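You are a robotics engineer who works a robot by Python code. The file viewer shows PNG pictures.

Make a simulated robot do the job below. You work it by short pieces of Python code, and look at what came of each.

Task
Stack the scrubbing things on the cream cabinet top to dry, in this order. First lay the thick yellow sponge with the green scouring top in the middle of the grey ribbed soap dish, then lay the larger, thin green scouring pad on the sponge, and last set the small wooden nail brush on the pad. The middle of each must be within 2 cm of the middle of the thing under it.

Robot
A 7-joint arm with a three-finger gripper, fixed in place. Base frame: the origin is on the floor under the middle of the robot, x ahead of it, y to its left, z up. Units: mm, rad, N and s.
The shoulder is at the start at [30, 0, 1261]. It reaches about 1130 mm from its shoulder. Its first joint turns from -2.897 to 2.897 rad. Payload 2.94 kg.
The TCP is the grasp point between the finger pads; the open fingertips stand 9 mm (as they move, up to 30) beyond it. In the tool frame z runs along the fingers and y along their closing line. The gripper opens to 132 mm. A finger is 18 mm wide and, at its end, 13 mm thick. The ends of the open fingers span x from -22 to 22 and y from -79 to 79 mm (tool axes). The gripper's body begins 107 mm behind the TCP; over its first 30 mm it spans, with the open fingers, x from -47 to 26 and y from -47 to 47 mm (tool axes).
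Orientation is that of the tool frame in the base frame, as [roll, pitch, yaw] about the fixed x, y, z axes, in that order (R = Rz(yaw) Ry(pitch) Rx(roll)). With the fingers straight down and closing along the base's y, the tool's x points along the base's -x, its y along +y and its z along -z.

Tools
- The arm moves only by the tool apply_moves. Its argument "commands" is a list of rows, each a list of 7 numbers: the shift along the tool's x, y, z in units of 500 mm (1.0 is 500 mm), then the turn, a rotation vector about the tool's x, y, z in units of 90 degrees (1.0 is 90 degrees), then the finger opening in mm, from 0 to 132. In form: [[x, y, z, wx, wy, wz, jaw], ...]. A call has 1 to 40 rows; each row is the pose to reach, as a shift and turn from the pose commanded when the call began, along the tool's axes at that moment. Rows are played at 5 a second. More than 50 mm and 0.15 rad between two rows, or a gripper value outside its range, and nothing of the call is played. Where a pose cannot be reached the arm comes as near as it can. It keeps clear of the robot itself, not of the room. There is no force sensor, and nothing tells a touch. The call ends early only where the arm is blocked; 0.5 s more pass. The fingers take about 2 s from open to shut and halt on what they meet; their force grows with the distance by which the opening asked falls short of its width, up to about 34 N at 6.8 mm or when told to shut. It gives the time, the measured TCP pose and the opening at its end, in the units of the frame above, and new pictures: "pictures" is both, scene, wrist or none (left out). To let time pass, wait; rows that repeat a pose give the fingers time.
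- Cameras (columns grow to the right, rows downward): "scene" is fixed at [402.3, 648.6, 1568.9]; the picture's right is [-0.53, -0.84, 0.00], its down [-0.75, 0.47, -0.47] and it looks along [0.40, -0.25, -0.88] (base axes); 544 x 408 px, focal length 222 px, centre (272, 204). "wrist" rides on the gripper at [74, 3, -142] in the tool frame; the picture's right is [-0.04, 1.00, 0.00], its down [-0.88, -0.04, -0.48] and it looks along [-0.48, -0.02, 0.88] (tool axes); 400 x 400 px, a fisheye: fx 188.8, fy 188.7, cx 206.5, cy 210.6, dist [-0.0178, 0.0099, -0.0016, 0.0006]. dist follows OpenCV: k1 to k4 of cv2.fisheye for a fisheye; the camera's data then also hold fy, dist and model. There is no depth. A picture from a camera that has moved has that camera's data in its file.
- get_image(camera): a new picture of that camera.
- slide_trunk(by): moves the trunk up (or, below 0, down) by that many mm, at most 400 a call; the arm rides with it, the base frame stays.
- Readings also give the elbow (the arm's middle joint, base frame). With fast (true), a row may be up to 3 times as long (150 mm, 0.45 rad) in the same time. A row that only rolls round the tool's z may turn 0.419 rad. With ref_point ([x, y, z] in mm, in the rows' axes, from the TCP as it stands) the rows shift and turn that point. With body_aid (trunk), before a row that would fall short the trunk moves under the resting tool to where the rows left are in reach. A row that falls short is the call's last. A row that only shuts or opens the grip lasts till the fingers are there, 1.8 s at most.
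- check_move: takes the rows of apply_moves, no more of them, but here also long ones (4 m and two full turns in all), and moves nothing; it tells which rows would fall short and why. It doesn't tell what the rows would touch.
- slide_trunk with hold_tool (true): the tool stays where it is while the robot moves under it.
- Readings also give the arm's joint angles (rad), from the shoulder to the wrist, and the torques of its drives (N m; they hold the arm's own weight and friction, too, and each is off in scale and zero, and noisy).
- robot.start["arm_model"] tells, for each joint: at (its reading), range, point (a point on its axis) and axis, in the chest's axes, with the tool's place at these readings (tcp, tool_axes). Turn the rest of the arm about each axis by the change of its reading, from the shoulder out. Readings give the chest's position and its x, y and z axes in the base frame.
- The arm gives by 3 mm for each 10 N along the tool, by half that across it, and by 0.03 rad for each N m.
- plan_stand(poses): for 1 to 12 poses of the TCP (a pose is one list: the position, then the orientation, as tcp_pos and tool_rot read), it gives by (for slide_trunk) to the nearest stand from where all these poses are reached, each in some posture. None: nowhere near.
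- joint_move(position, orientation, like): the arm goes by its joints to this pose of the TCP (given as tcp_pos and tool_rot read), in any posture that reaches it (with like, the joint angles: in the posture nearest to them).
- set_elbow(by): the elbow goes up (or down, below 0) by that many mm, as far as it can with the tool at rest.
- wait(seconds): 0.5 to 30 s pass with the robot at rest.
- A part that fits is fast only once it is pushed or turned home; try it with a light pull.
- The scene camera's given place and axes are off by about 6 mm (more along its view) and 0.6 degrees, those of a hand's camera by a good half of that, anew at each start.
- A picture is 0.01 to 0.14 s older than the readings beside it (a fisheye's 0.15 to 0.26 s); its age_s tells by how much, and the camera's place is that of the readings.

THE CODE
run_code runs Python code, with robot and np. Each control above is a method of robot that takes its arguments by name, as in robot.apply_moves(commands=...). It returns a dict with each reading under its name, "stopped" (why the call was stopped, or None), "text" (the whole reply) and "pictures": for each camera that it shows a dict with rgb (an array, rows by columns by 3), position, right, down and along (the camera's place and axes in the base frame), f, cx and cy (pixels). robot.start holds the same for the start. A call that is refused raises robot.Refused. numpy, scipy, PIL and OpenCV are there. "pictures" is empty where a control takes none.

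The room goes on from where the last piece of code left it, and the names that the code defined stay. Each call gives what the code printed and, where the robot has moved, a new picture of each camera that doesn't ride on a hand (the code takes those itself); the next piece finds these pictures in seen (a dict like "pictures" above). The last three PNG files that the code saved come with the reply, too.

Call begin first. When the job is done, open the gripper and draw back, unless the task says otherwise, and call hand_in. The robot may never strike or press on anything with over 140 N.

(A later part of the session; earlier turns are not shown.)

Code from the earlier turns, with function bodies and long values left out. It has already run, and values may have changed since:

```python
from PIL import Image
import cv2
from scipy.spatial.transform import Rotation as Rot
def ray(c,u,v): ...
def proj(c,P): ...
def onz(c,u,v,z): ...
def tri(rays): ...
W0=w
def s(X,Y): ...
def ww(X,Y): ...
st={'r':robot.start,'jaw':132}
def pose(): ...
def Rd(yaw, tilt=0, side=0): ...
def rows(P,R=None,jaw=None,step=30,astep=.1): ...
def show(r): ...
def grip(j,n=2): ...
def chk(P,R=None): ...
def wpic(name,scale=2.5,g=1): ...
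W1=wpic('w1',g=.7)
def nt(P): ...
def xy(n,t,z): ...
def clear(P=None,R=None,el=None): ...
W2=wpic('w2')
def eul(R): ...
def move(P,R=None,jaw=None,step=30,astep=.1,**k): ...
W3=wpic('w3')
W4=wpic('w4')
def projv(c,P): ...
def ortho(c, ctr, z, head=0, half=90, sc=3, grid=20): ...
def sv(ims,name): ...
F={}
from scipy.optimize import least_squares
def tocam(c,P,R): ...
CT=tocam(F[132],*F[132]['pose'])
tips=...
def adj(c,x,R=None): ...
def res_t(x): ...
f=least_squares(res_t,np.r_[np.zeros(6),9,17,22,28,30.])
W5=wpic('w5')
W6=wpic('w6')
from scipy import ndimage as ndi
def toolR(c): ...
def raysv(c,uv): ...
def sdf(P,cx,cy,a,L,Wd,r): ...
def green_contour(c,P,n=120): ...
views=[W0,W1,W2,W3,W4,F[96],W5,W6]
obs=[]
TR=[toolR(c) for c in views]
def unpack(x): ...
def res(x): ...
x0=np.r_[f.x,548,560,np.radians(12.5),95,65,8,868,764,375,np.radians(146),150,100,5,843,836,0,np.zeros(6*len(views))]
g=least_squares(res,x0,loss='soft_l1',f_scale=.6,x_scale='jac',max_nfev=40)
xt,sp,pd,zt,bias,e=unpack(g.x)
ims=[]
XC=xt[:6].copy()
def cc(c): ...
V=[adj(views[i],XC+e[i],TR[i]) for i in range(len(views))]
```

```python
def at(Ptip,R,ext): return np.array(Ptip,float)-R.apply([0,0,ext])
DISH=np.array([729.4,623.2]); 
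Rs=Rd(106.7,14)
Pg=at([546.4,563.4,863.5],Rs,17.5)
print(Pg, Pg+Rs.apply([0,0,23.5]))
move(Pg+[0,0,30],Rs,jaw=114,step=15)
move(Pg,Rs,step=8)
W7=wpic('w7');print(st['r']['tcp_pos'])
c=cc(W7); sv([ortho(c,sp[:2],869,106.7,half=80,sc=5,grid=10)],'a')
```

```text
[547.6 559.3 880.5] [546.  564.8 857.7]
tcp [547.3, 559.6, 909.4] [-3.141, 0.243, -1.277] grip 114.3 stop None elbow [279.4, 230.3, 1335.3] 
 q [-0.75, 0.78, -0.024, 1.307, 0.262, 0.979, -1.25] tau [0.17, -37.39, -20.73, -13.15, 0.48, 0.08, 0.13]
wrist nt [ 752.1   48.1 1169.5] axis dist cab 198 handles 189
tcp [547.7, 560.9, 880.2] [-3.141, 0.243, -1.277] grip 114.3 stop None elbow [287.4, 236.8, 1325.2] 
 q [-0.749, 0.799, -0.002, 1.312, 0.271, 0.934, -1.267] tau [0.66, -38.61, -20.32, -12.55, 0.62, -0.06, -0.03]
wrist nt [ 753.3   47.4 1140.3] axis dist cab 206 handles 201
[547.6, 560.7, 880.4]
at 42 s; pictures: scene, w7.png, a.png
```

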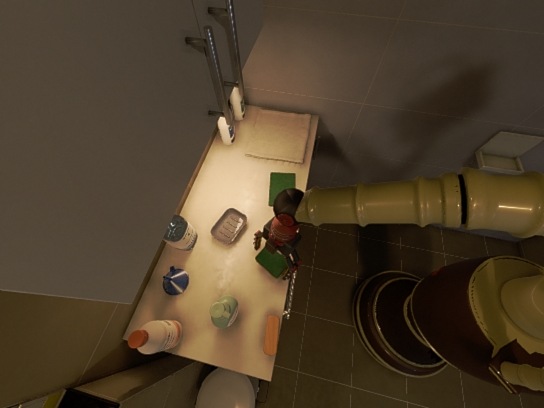

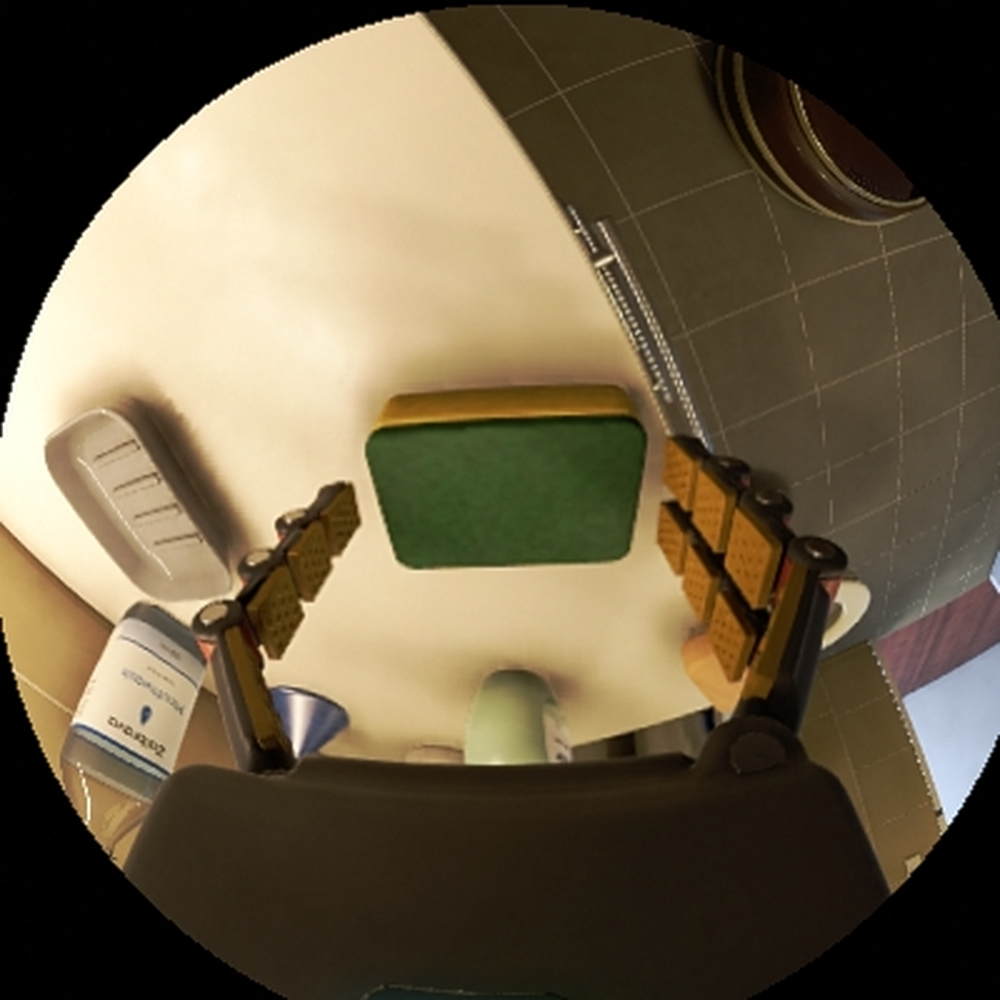

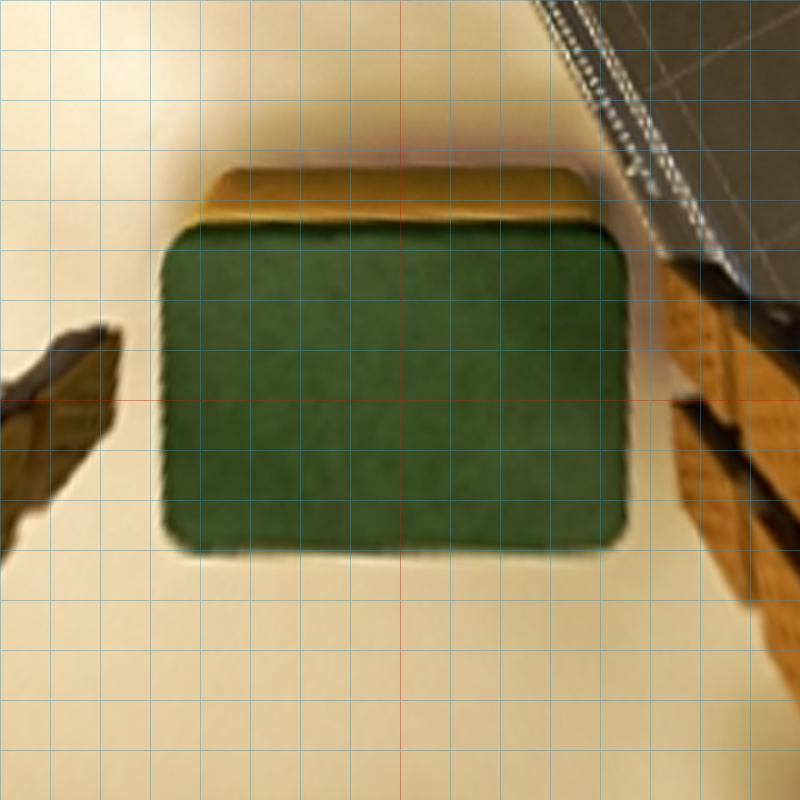

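```python
grip(100,2);grip(88,4)
Gs=pose()
W8=wpic('w8')
move(pose()[0]+[0,0,45],Rs,step=10)
W9=wpic('w9')
```

```text
tcp [547.3, 560.6, 881.3] [3.14, 0.241, -1.277] grip 100.6 stop None elbow [287.4, 236.8, 1325.2] 
 q [-0.749, 0.798, -0.002, 1.314, 0.271, 0.934, -1.265] tau [0.49, -37.97, -20.53, -12.52, 0.57, 0.0, 0.03]
tcp [547.8, 560.1, 881.7] [3.136, 0.241, -1.279] grip 87.2 stop None elbow [288.1, 238.7, 1321.8] 
 q [-0.749, 0.801, -0.003, 1.309, 0.271, 0.941, -1.265] tau [0.57, -36.54, -19.32, -11.65, 0.34, -0.02, 0.06]
tcp [547.7, 560.4, 925.2] [-3.141, 0.244, -1.279] grip 85.6 stop None elbow [277.1, 229.8, 1339.9] 
 q [-0.747, 0.764, -0.023, 1.293, 0.262, 1.005, -1.244] tau [0.54, -37.35, -20.32, -13.09, 0.48, 0.04, 0.05]
wrist nt [ 752.7   48.  1185.3] axis dist cab 194 handles 183
at 47 s; pictures: scene, w8.png, w9.png
```

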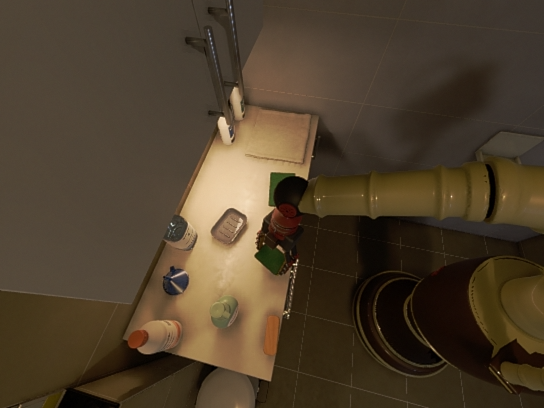

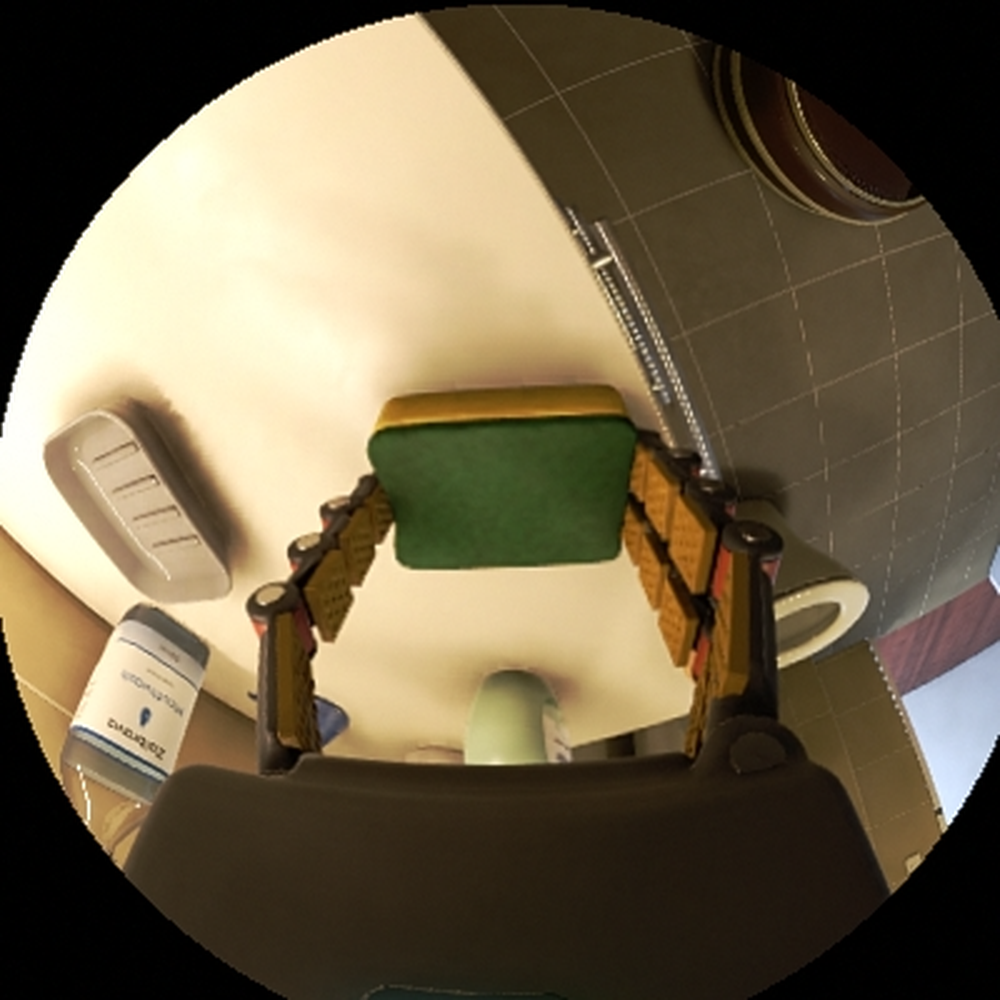

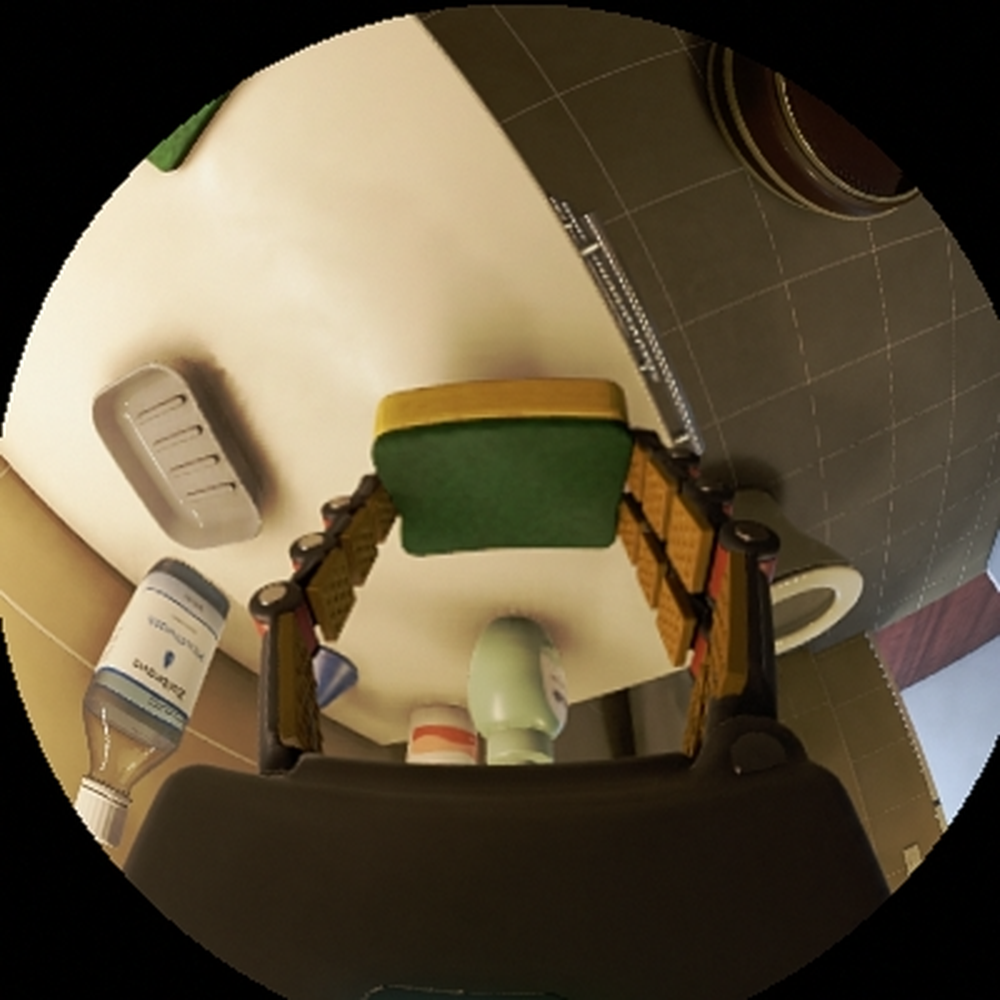

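```python
move([625,575,930],Rd(65,14),step=15,astep=.07)
Wa=wpic('wa')
print(np.abs(Wa['rgb'][150:225,150:250].astype(float)-W9['rgb'][150:225,150:250]).mean())
sv([np.array(Image.fromarray(c['rgb']).crop((120,130,290,250)).resize((850,600),Image.LANCZOS)) for c in (W9,Wa)],'a')
Image.fromarray(robot.get_image(camera='scene')['pictures']['scene']['rgb']).crop((190,160,330,300)).resize((980,980),Image.LANCZOS).save('b.png')
```

```text
tcp [625.8, 574.1, 931.1] [3.138, 0.253, -2.006] grip 85.6 stop None elbow [295.9, 241.0, 1313.0] 
 q [-0.735, 0.853, -0.049, 1.148, 0.122, 0.953, -0.461] tau [0.09, -40.52, -21.33, -13.57, 0.31, -0.48, 0.0]
wrist nt [ 785.8   60.5 1190.6] axis dist cab 161 handles 150
16.655466666666666
at 51 s; pictures: scene, wa.png, a.png, b.png
```

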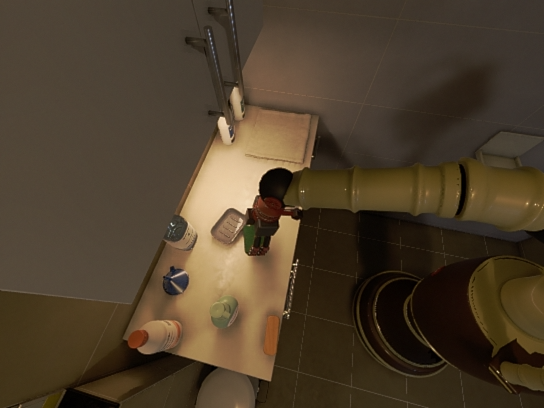

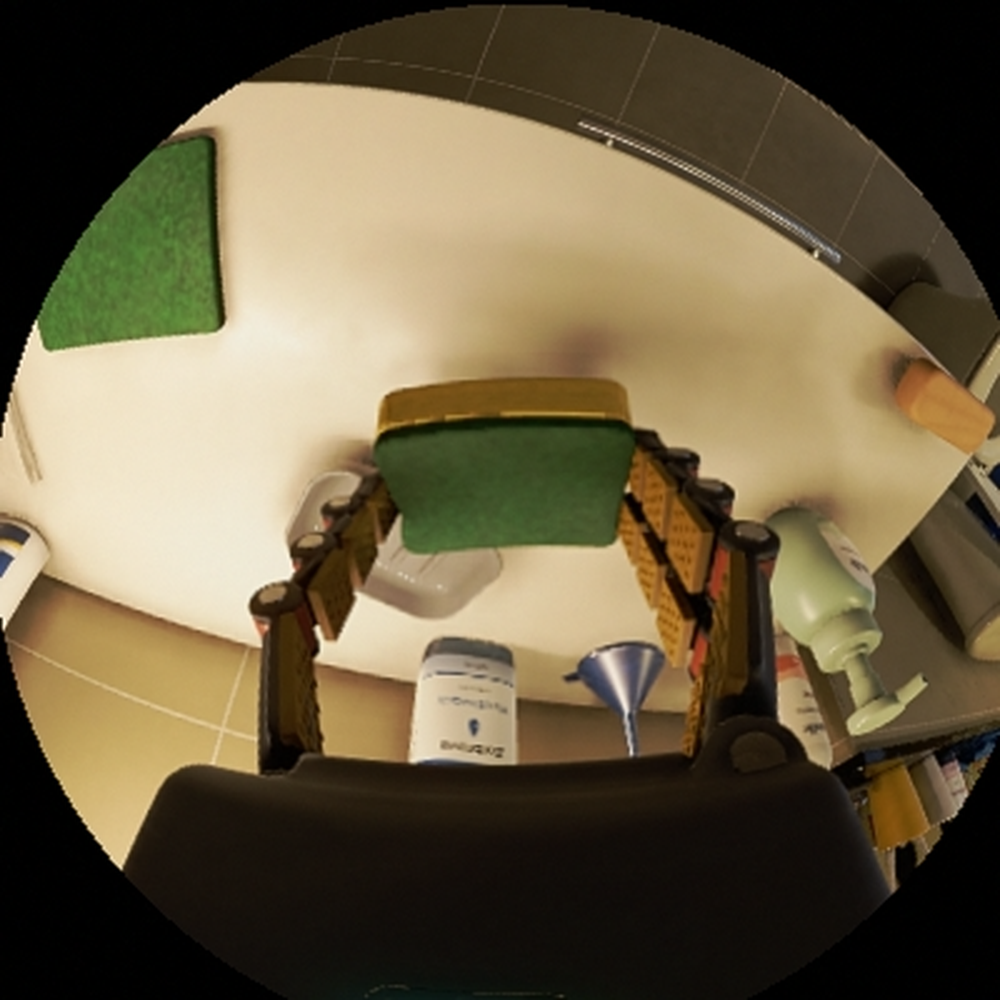

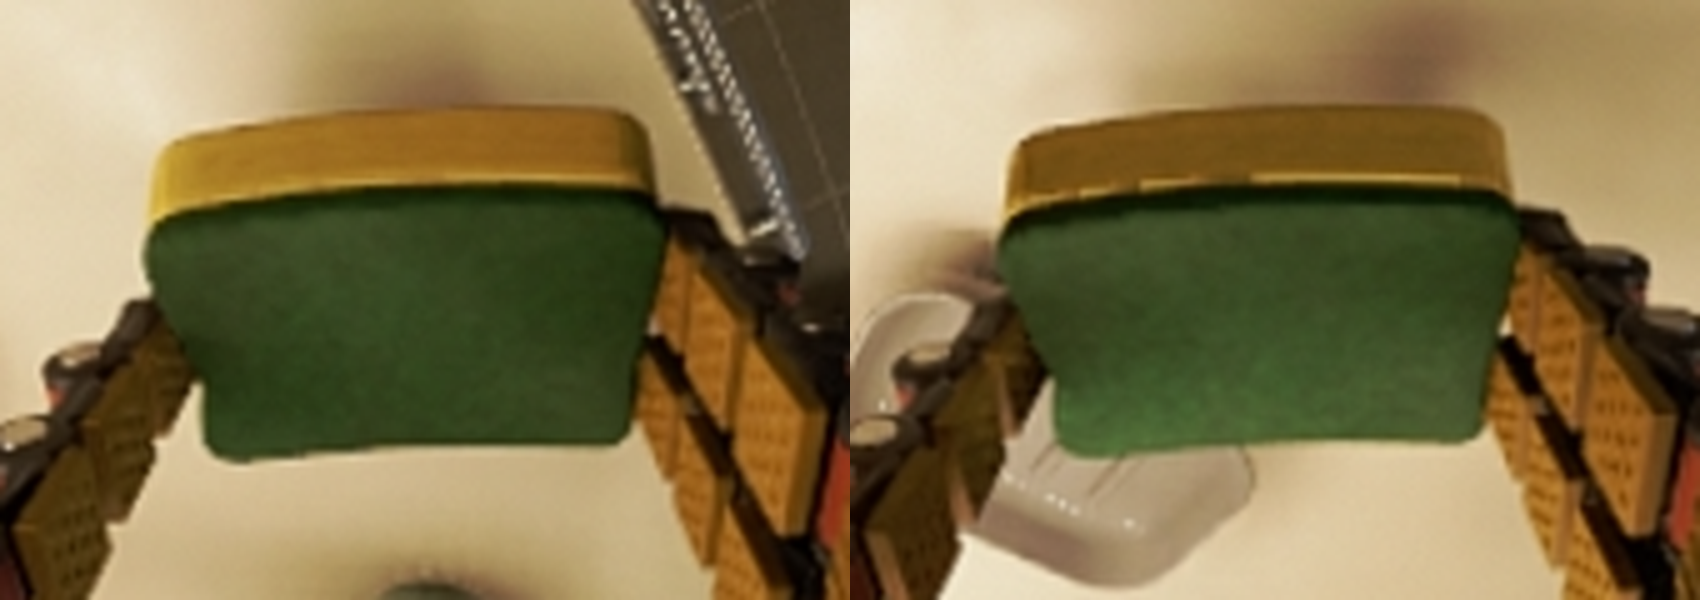

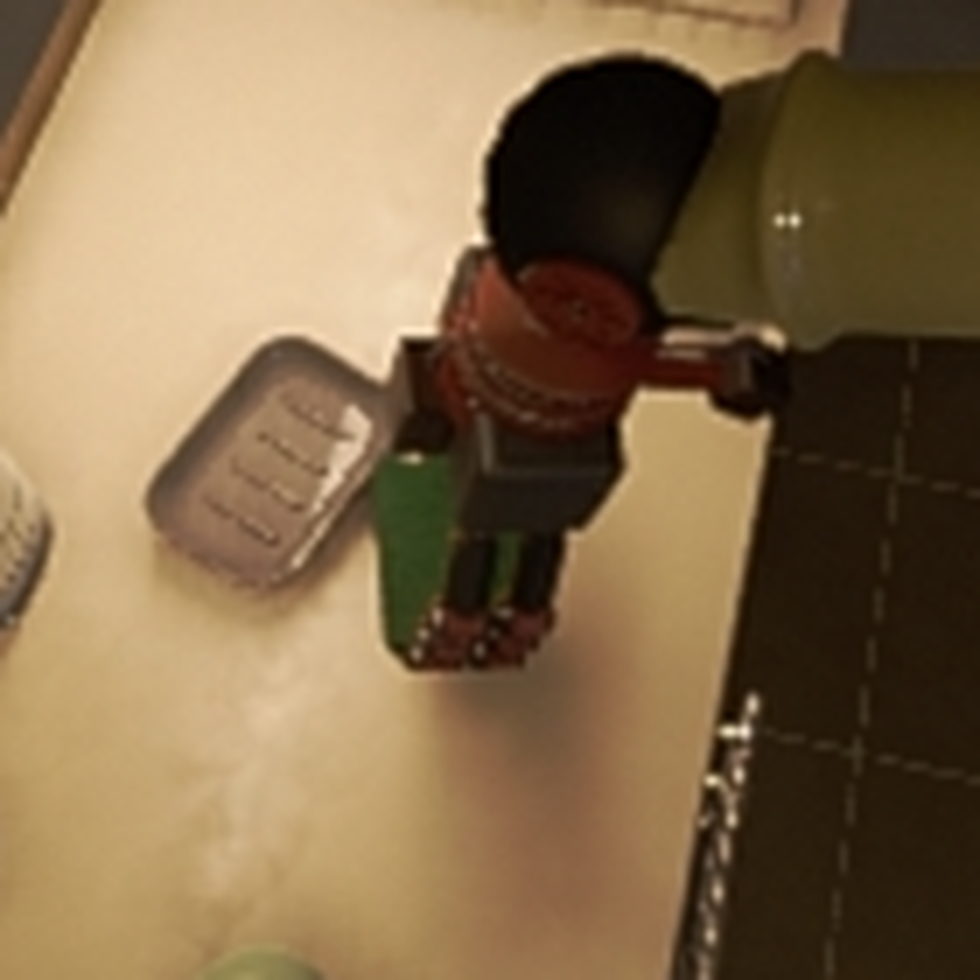

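```python
CTa=adj(CT,XC)
def sp_res(x):
    R=Rot.from_euler('y',x[2]); C=np.array([x[0],0,x[1]]); out=[]
    for L,v in [((31.5,0,30),105),((32,0,0),205),((-32,0,0),445)]:
        out.append(proj(CTa,C+R.apply(L))[1]-(130+v/5-.5))
    out.append((x[1]-12.5)/2)
    return out
h=least_squares(sp_res,[0,12,0]);print(h.x[:2],np.degrees(h.x[2]),h.fun)
Rt=Rd(0,14); print('sponge normal (down)',(Rt*Rot.from_euler('y',h.x[2])).apply([0,0,100]),'top centre rel TCP',Rt.apply([h.x[0],0,h.x[1]]),'bottom',Rt.apply(np.array([h.x[0],0,h.x[1]])+Rot.from_euler('y',h.x[2]).apply([0,0,30])))
Rp=Rd(25.5,14)
Pd=np.r_[DISH,0]-Rp.apply([0,0,17.5])*[1,1,0]
clear(Pd+[0,0,922],Rp)
move(Pd+[-35,-25,925],Rp,step=15,astep=.07)
Wb=wpic('wb')
```

```text
[ 1.5 13.7] 23.926234621064793 [-0.9  0.4  0.7  0.6]
sponge normal (down) [-17.2   0.  -98.5] top centre rel TCP [  1.9   0.  -13.6] bottom [ -3.3   0.  -43.2]
wrist nt [ 891.3   52.  1182. ] axis dist cab 64 handles 114
tcp [691.2, 598.6, 924.9] [3.141, 0.243, -2.695] grip 85.6 stop None elbow [328.9, 282.5, 1232.8] 
 q [-0.757, 1.1, -0.12, 0.791, -0.082, 1.131, 0.337] tau [0.0, -44.0, -23.2, -13.72, 0.03, -0.53, 0.08]
wrist nt [ 851.2   44.2 1185. ] axis dist cab 99 handles 127
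at 54 s; pictures: scene, wb.png
```

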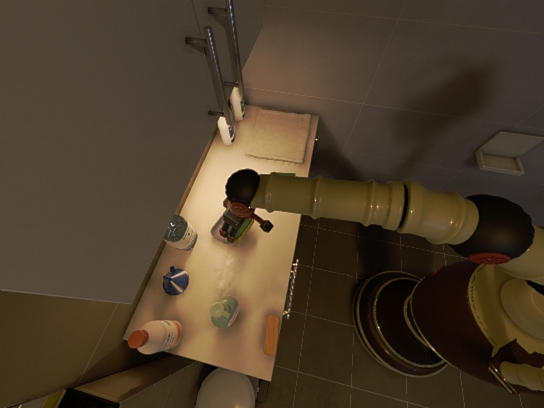

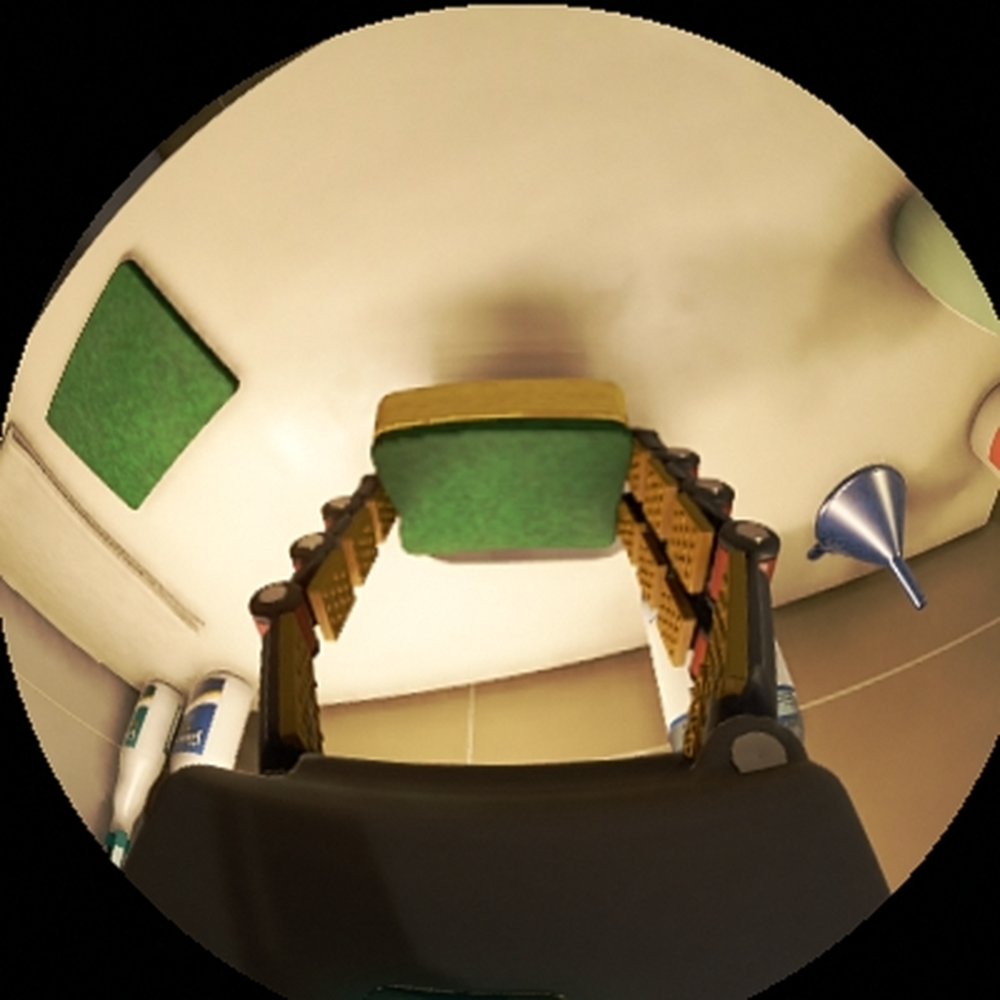

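```python
Rp=Rd(25.5,21); hd=np.array([np.cos(np.radians(25.5)),np.sin(np.radians(25.5)),0])
Pd=np.r_[DISH,0]-2.5*hd
move(Pd+[0,0,916],Rp,step=10,astep=.05)
move(Pd+[0,0,893],Rp,step=5)
Wc=wpic('wc'); show(st['r'])
Image.fromarray(robot.get_image(camera='scene')['pictures']['scene']['rgb']).crop((170,160,310,300)).resize((980,980),Image.LANCZOS).save('b.png')
```

```text
tcp [726.9, 622.9, 916.8] [-3.136, 0.363, -2.694] grip 85.6 stop None elbow [333.4, 291.8, 1203.5] 
 q [-0.761, 1.18, -0.131, 0.688, -0.133, 1.054, 0.361] tau [-0.17, -45.59, -23.57, -14.39, -0.22, -0.76, 0.08]
wrist nt [ 865.2   40.6 1167.3] axis dist cab 94 handles 135
tcp [727.4, 622.6, 893.9] [-3.142, 0.37, -2.696] grip 86.0 stop None elbow [334.6, 291.3, 1201.4] 
 q [-0.759, 1.173, -0.106, 0.723, -0.134, 0.997, 0.367] tau [0.88, -43.76, -22.84, -13.81, -0.09, -0.76, 0.02]
wrist nt [ 863.2   41.9 1143.8] axis dist cab 110 handles 148
tcp [727.5, 622.6, 893.7] [-3.142, 0.37, -2.696] grip 86.0 stop None elbow [335.3, 289.4, 1200.0] 
 q [-0.759, 1.173, -0.106, 0.721, -0.133, 0.997, 0.367] tau [0.9, -43.93, -22.61, -13.37, -0.16, -0.77, 0.01]
at 57 s; pictures: scene, wc.png, b.png
```

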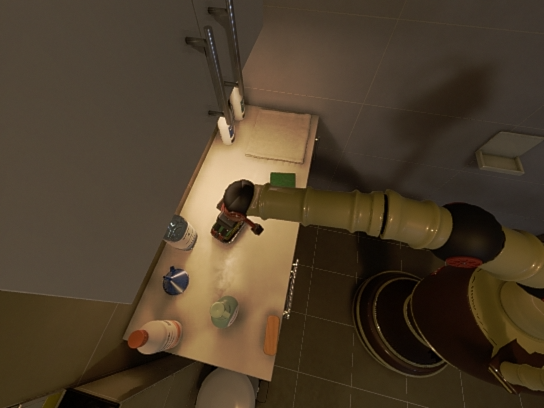

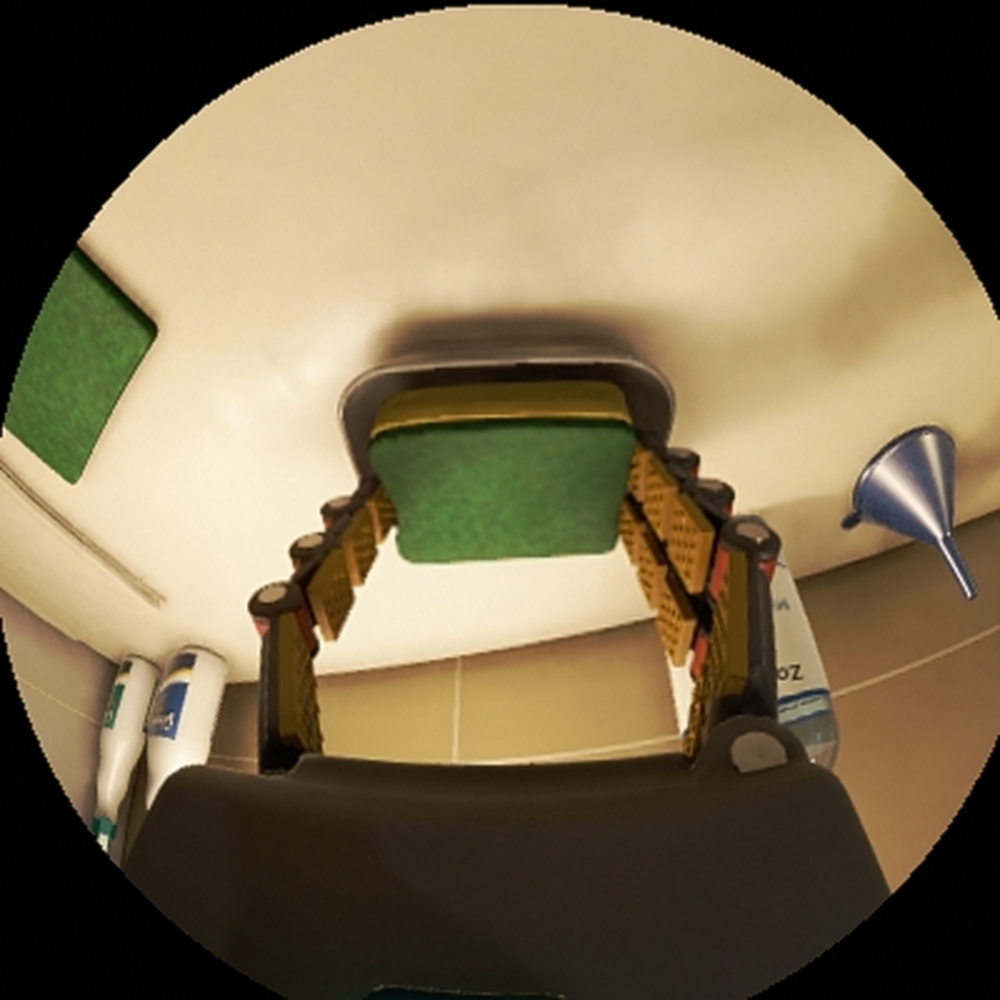

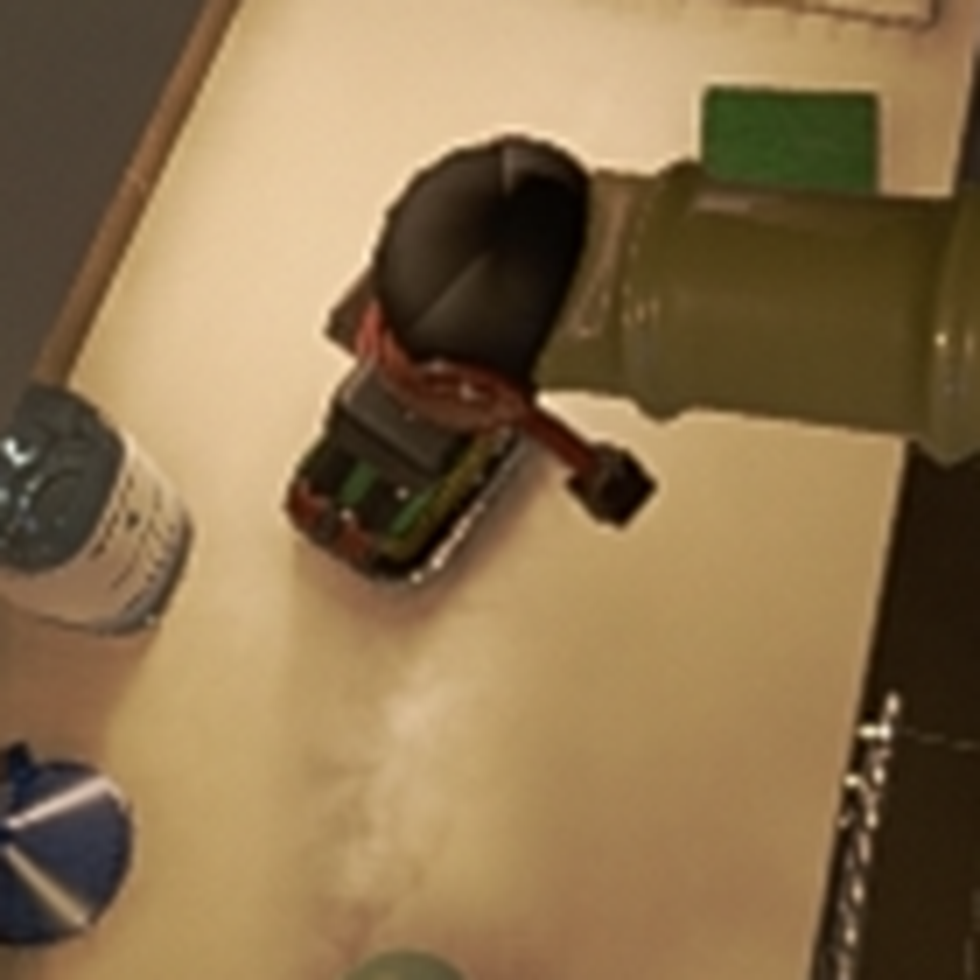

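```python
c=cc(Wc); sv([ortho(c,DISH,z,25.5,half=80,sc=4,grid=10) for z in (861,879)],'a')
```

```text
at 57 s; pictures: a.png
```

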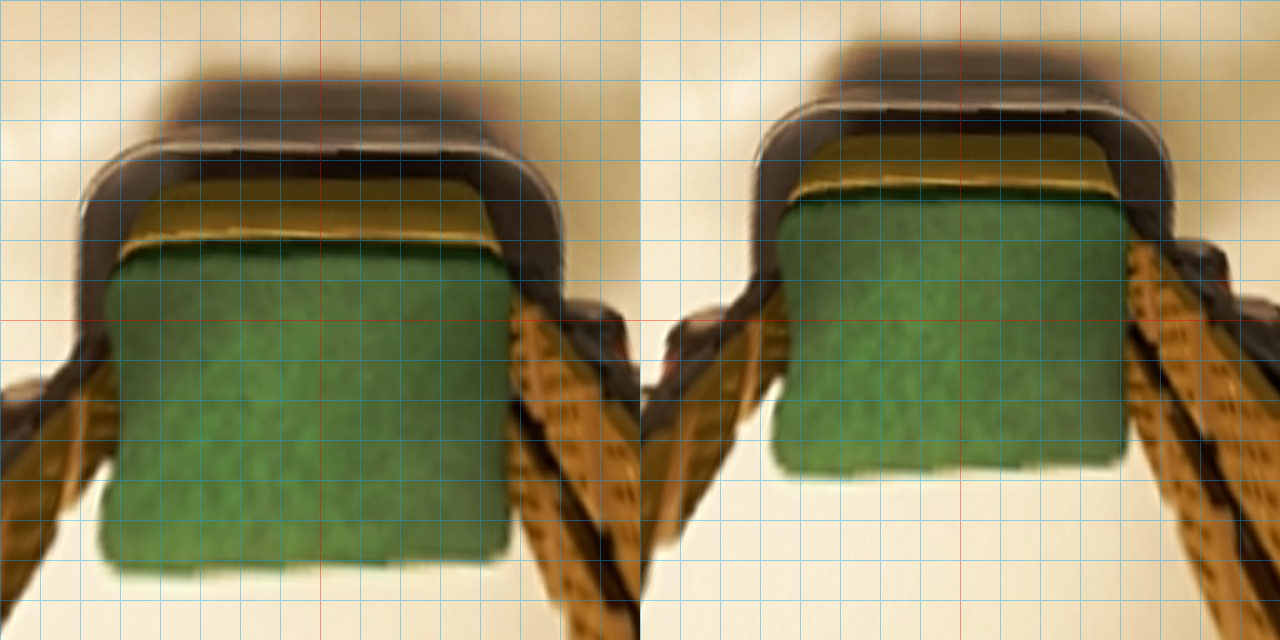

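```python
move(pose()[0]-2*hd+[1*-hd[1],1*hd[0],0],Rp,step=2)
grip(95,3);grip(108,3)
move(pose()[0]+[0,0,25]-6*hd,Rp,step=8)
move(Pd+[0,0,945]-50*hd,Rd(25.5,18),jaw=125,step=15)
Wd_=wpic('wd')
c=cc(Wd_); sv([ortho(c,DISH,z,25.5,half=80,sc=4,grid=10) for z in (861,877)],'a')
```

```text
tcp [725.2, 622.0, 893.0] [-3.142, 0.37, -2.696] grip 86.0 stop None elbow [334.7, 290.7, 1205.3] 
 q [-0.763, 1.162, -0.101, 0.738, -0.136, 0.986, 0.372] tau [-0.15, -43.94, -22.11, -13.16, -0.12, -0.59, 0.11]
wrist nt [ 861.2   40.8 1142.9] axis dist cab 112 handles 150
tcp [725.5, 622.4, 892.4] [-3.14, 0.368, -2.696] grip 95.0 stop None elbow [334.7, 290.7, 1205.3] 
 q [-0.761, 1.162, -0.101, 0.737, -0.136, 0.988, 0.372] tau [-0.07, -45.5, -23.04, -13.94, -0.1, -0.76, 0.15]
tcp [726.4, 623.7, 892.4] [-3.14, 0.367, -2.698] grip 107.7 stop None elbow [337.3, 290.7, 1203.1] 
 q [-0.763, 1.168, -0.103, 0.73, -0.134, 0.997, 0.37] tau [0.39, -45.38, -23.73, -14.38, -0.11, -0.73, 0.09]
tcp [721.3, 620.1, 916.4] [-3.14, 0.367, -2.698] grip 107.7 stop None elbow [329.5, 287.3, 1217.2] 
 q [-0.764, 1.129, -0.106, 0.75, -0.134, 1.016, 0.37] tau [-0.06, -44.73, -23.51, -14.3, -0.08, -0.67, 0.08]
wrist nt [ 858.1   38.9 1166.6] axis dist cab 100 handles 138
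tcp [680.0, 599.6, 945.2] [3.139, 0.315, -2.697] grip 124.9 stop None elbow [307.4, 269.7, 1272.6] 
 q [-0.773, 0.974, -0.07, 0.925, -0.113, 1.007, 0.375] tau [0.57, -42.2, -22.82, -14.17, 0.06, -0.57, 0.02]
wrist nt [ 826.3   29.8 1200. ] axis dist cab 118 handles 144
at 63 s; pictures: scene, wd.png, a.png
```

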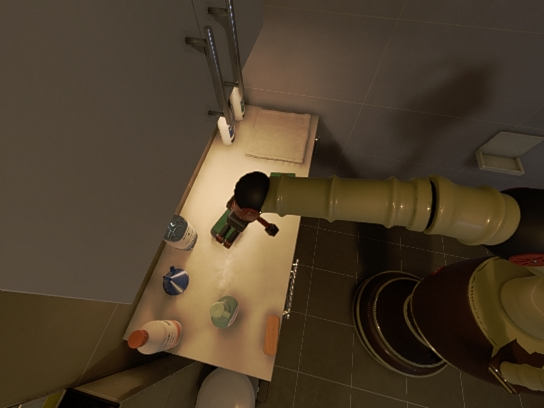

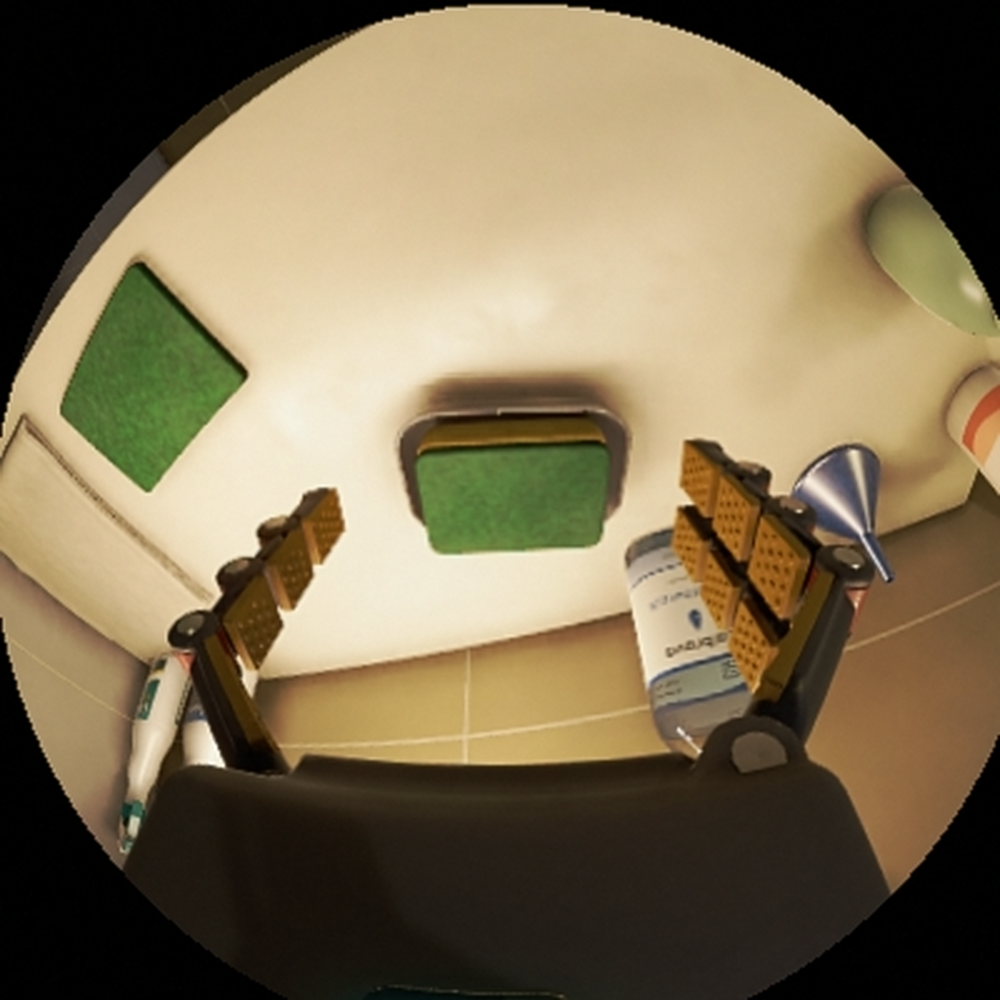

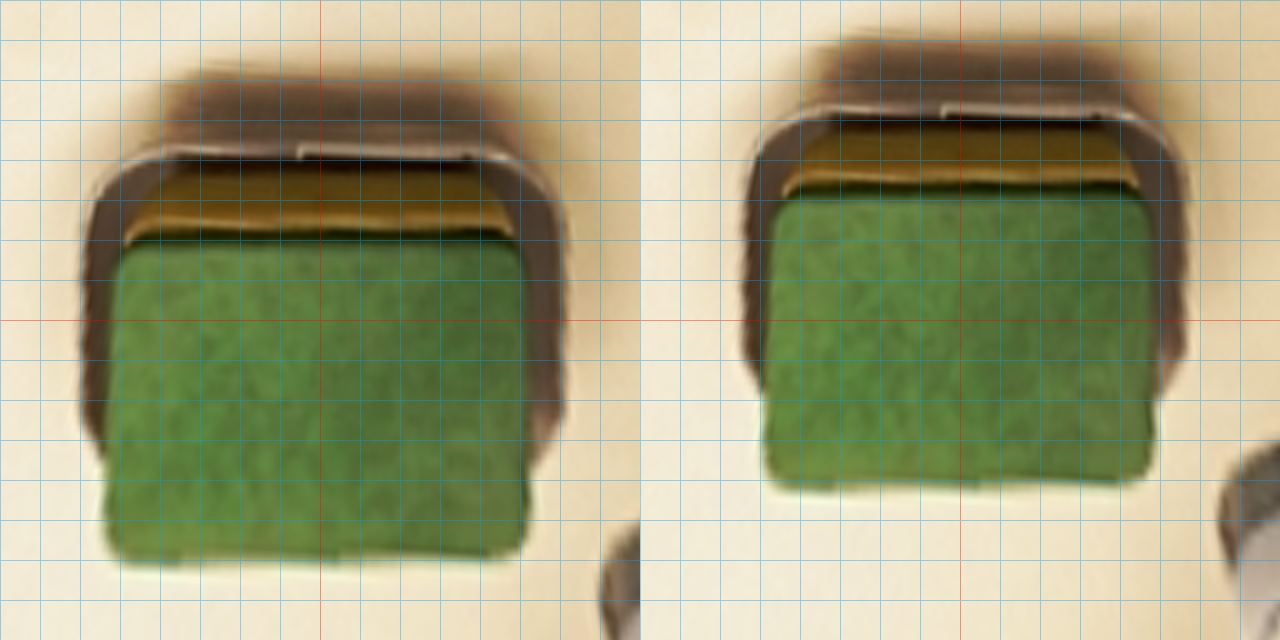

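```python
move(xy(850,150,960),Rd(70,18),step=20)
We=wpic('we')
move(xy(850,200,945),Rd(112,25),step=20)
Wf=wpic('wf')
def zoom(c,P,hw=60,sc=7):
    u,v=proj(c,P); u=int(u);v=int(v); return np.array(Image.fromarray(c['rgb']).crop((u-hw,v-hw,u+hw,v+hw)).resize((2*hw*sc,)*2,Image.LANCZOS))
sv([zoom(cc(c),np.r_[DISH,865]) for c in (We,Wf)],'a')
```

```text
tcp [707.5, 494.9, 960.1] [3.136, 0.315, -1.917] grip 124.9 stop None elbow [326.5, 194.7, 1313.6] 
 q [-0.569, 0.843, -0.021, 1.07, 0.232, 1.004, -0.757] tau [-0.33, -40.01, -22.32, -14.28, 0.51, -0.26, 0.07]
wrist nt [ 775.7  187.  1214.9] axis dist cab 163 handles 122
tcp [742.9, 458.6, 944.6] [-3.142, 0.436, -1.185] grip 124.9 stop None elbow [402.0, 174.3, 1225.9] 
 q [-0.438, 1.1, -0.086, 0.731, 0.445, 1.382, -1.602] tau [0.38, -42.72, -22.91, -14.37, 1.08, 0.33, 0.2]
wrist nt [ 805.7  305.3 1187.5] axis dist cab 142 handles 113
at 68 s; pictures: scene, we.png, wf.png, a.png
```

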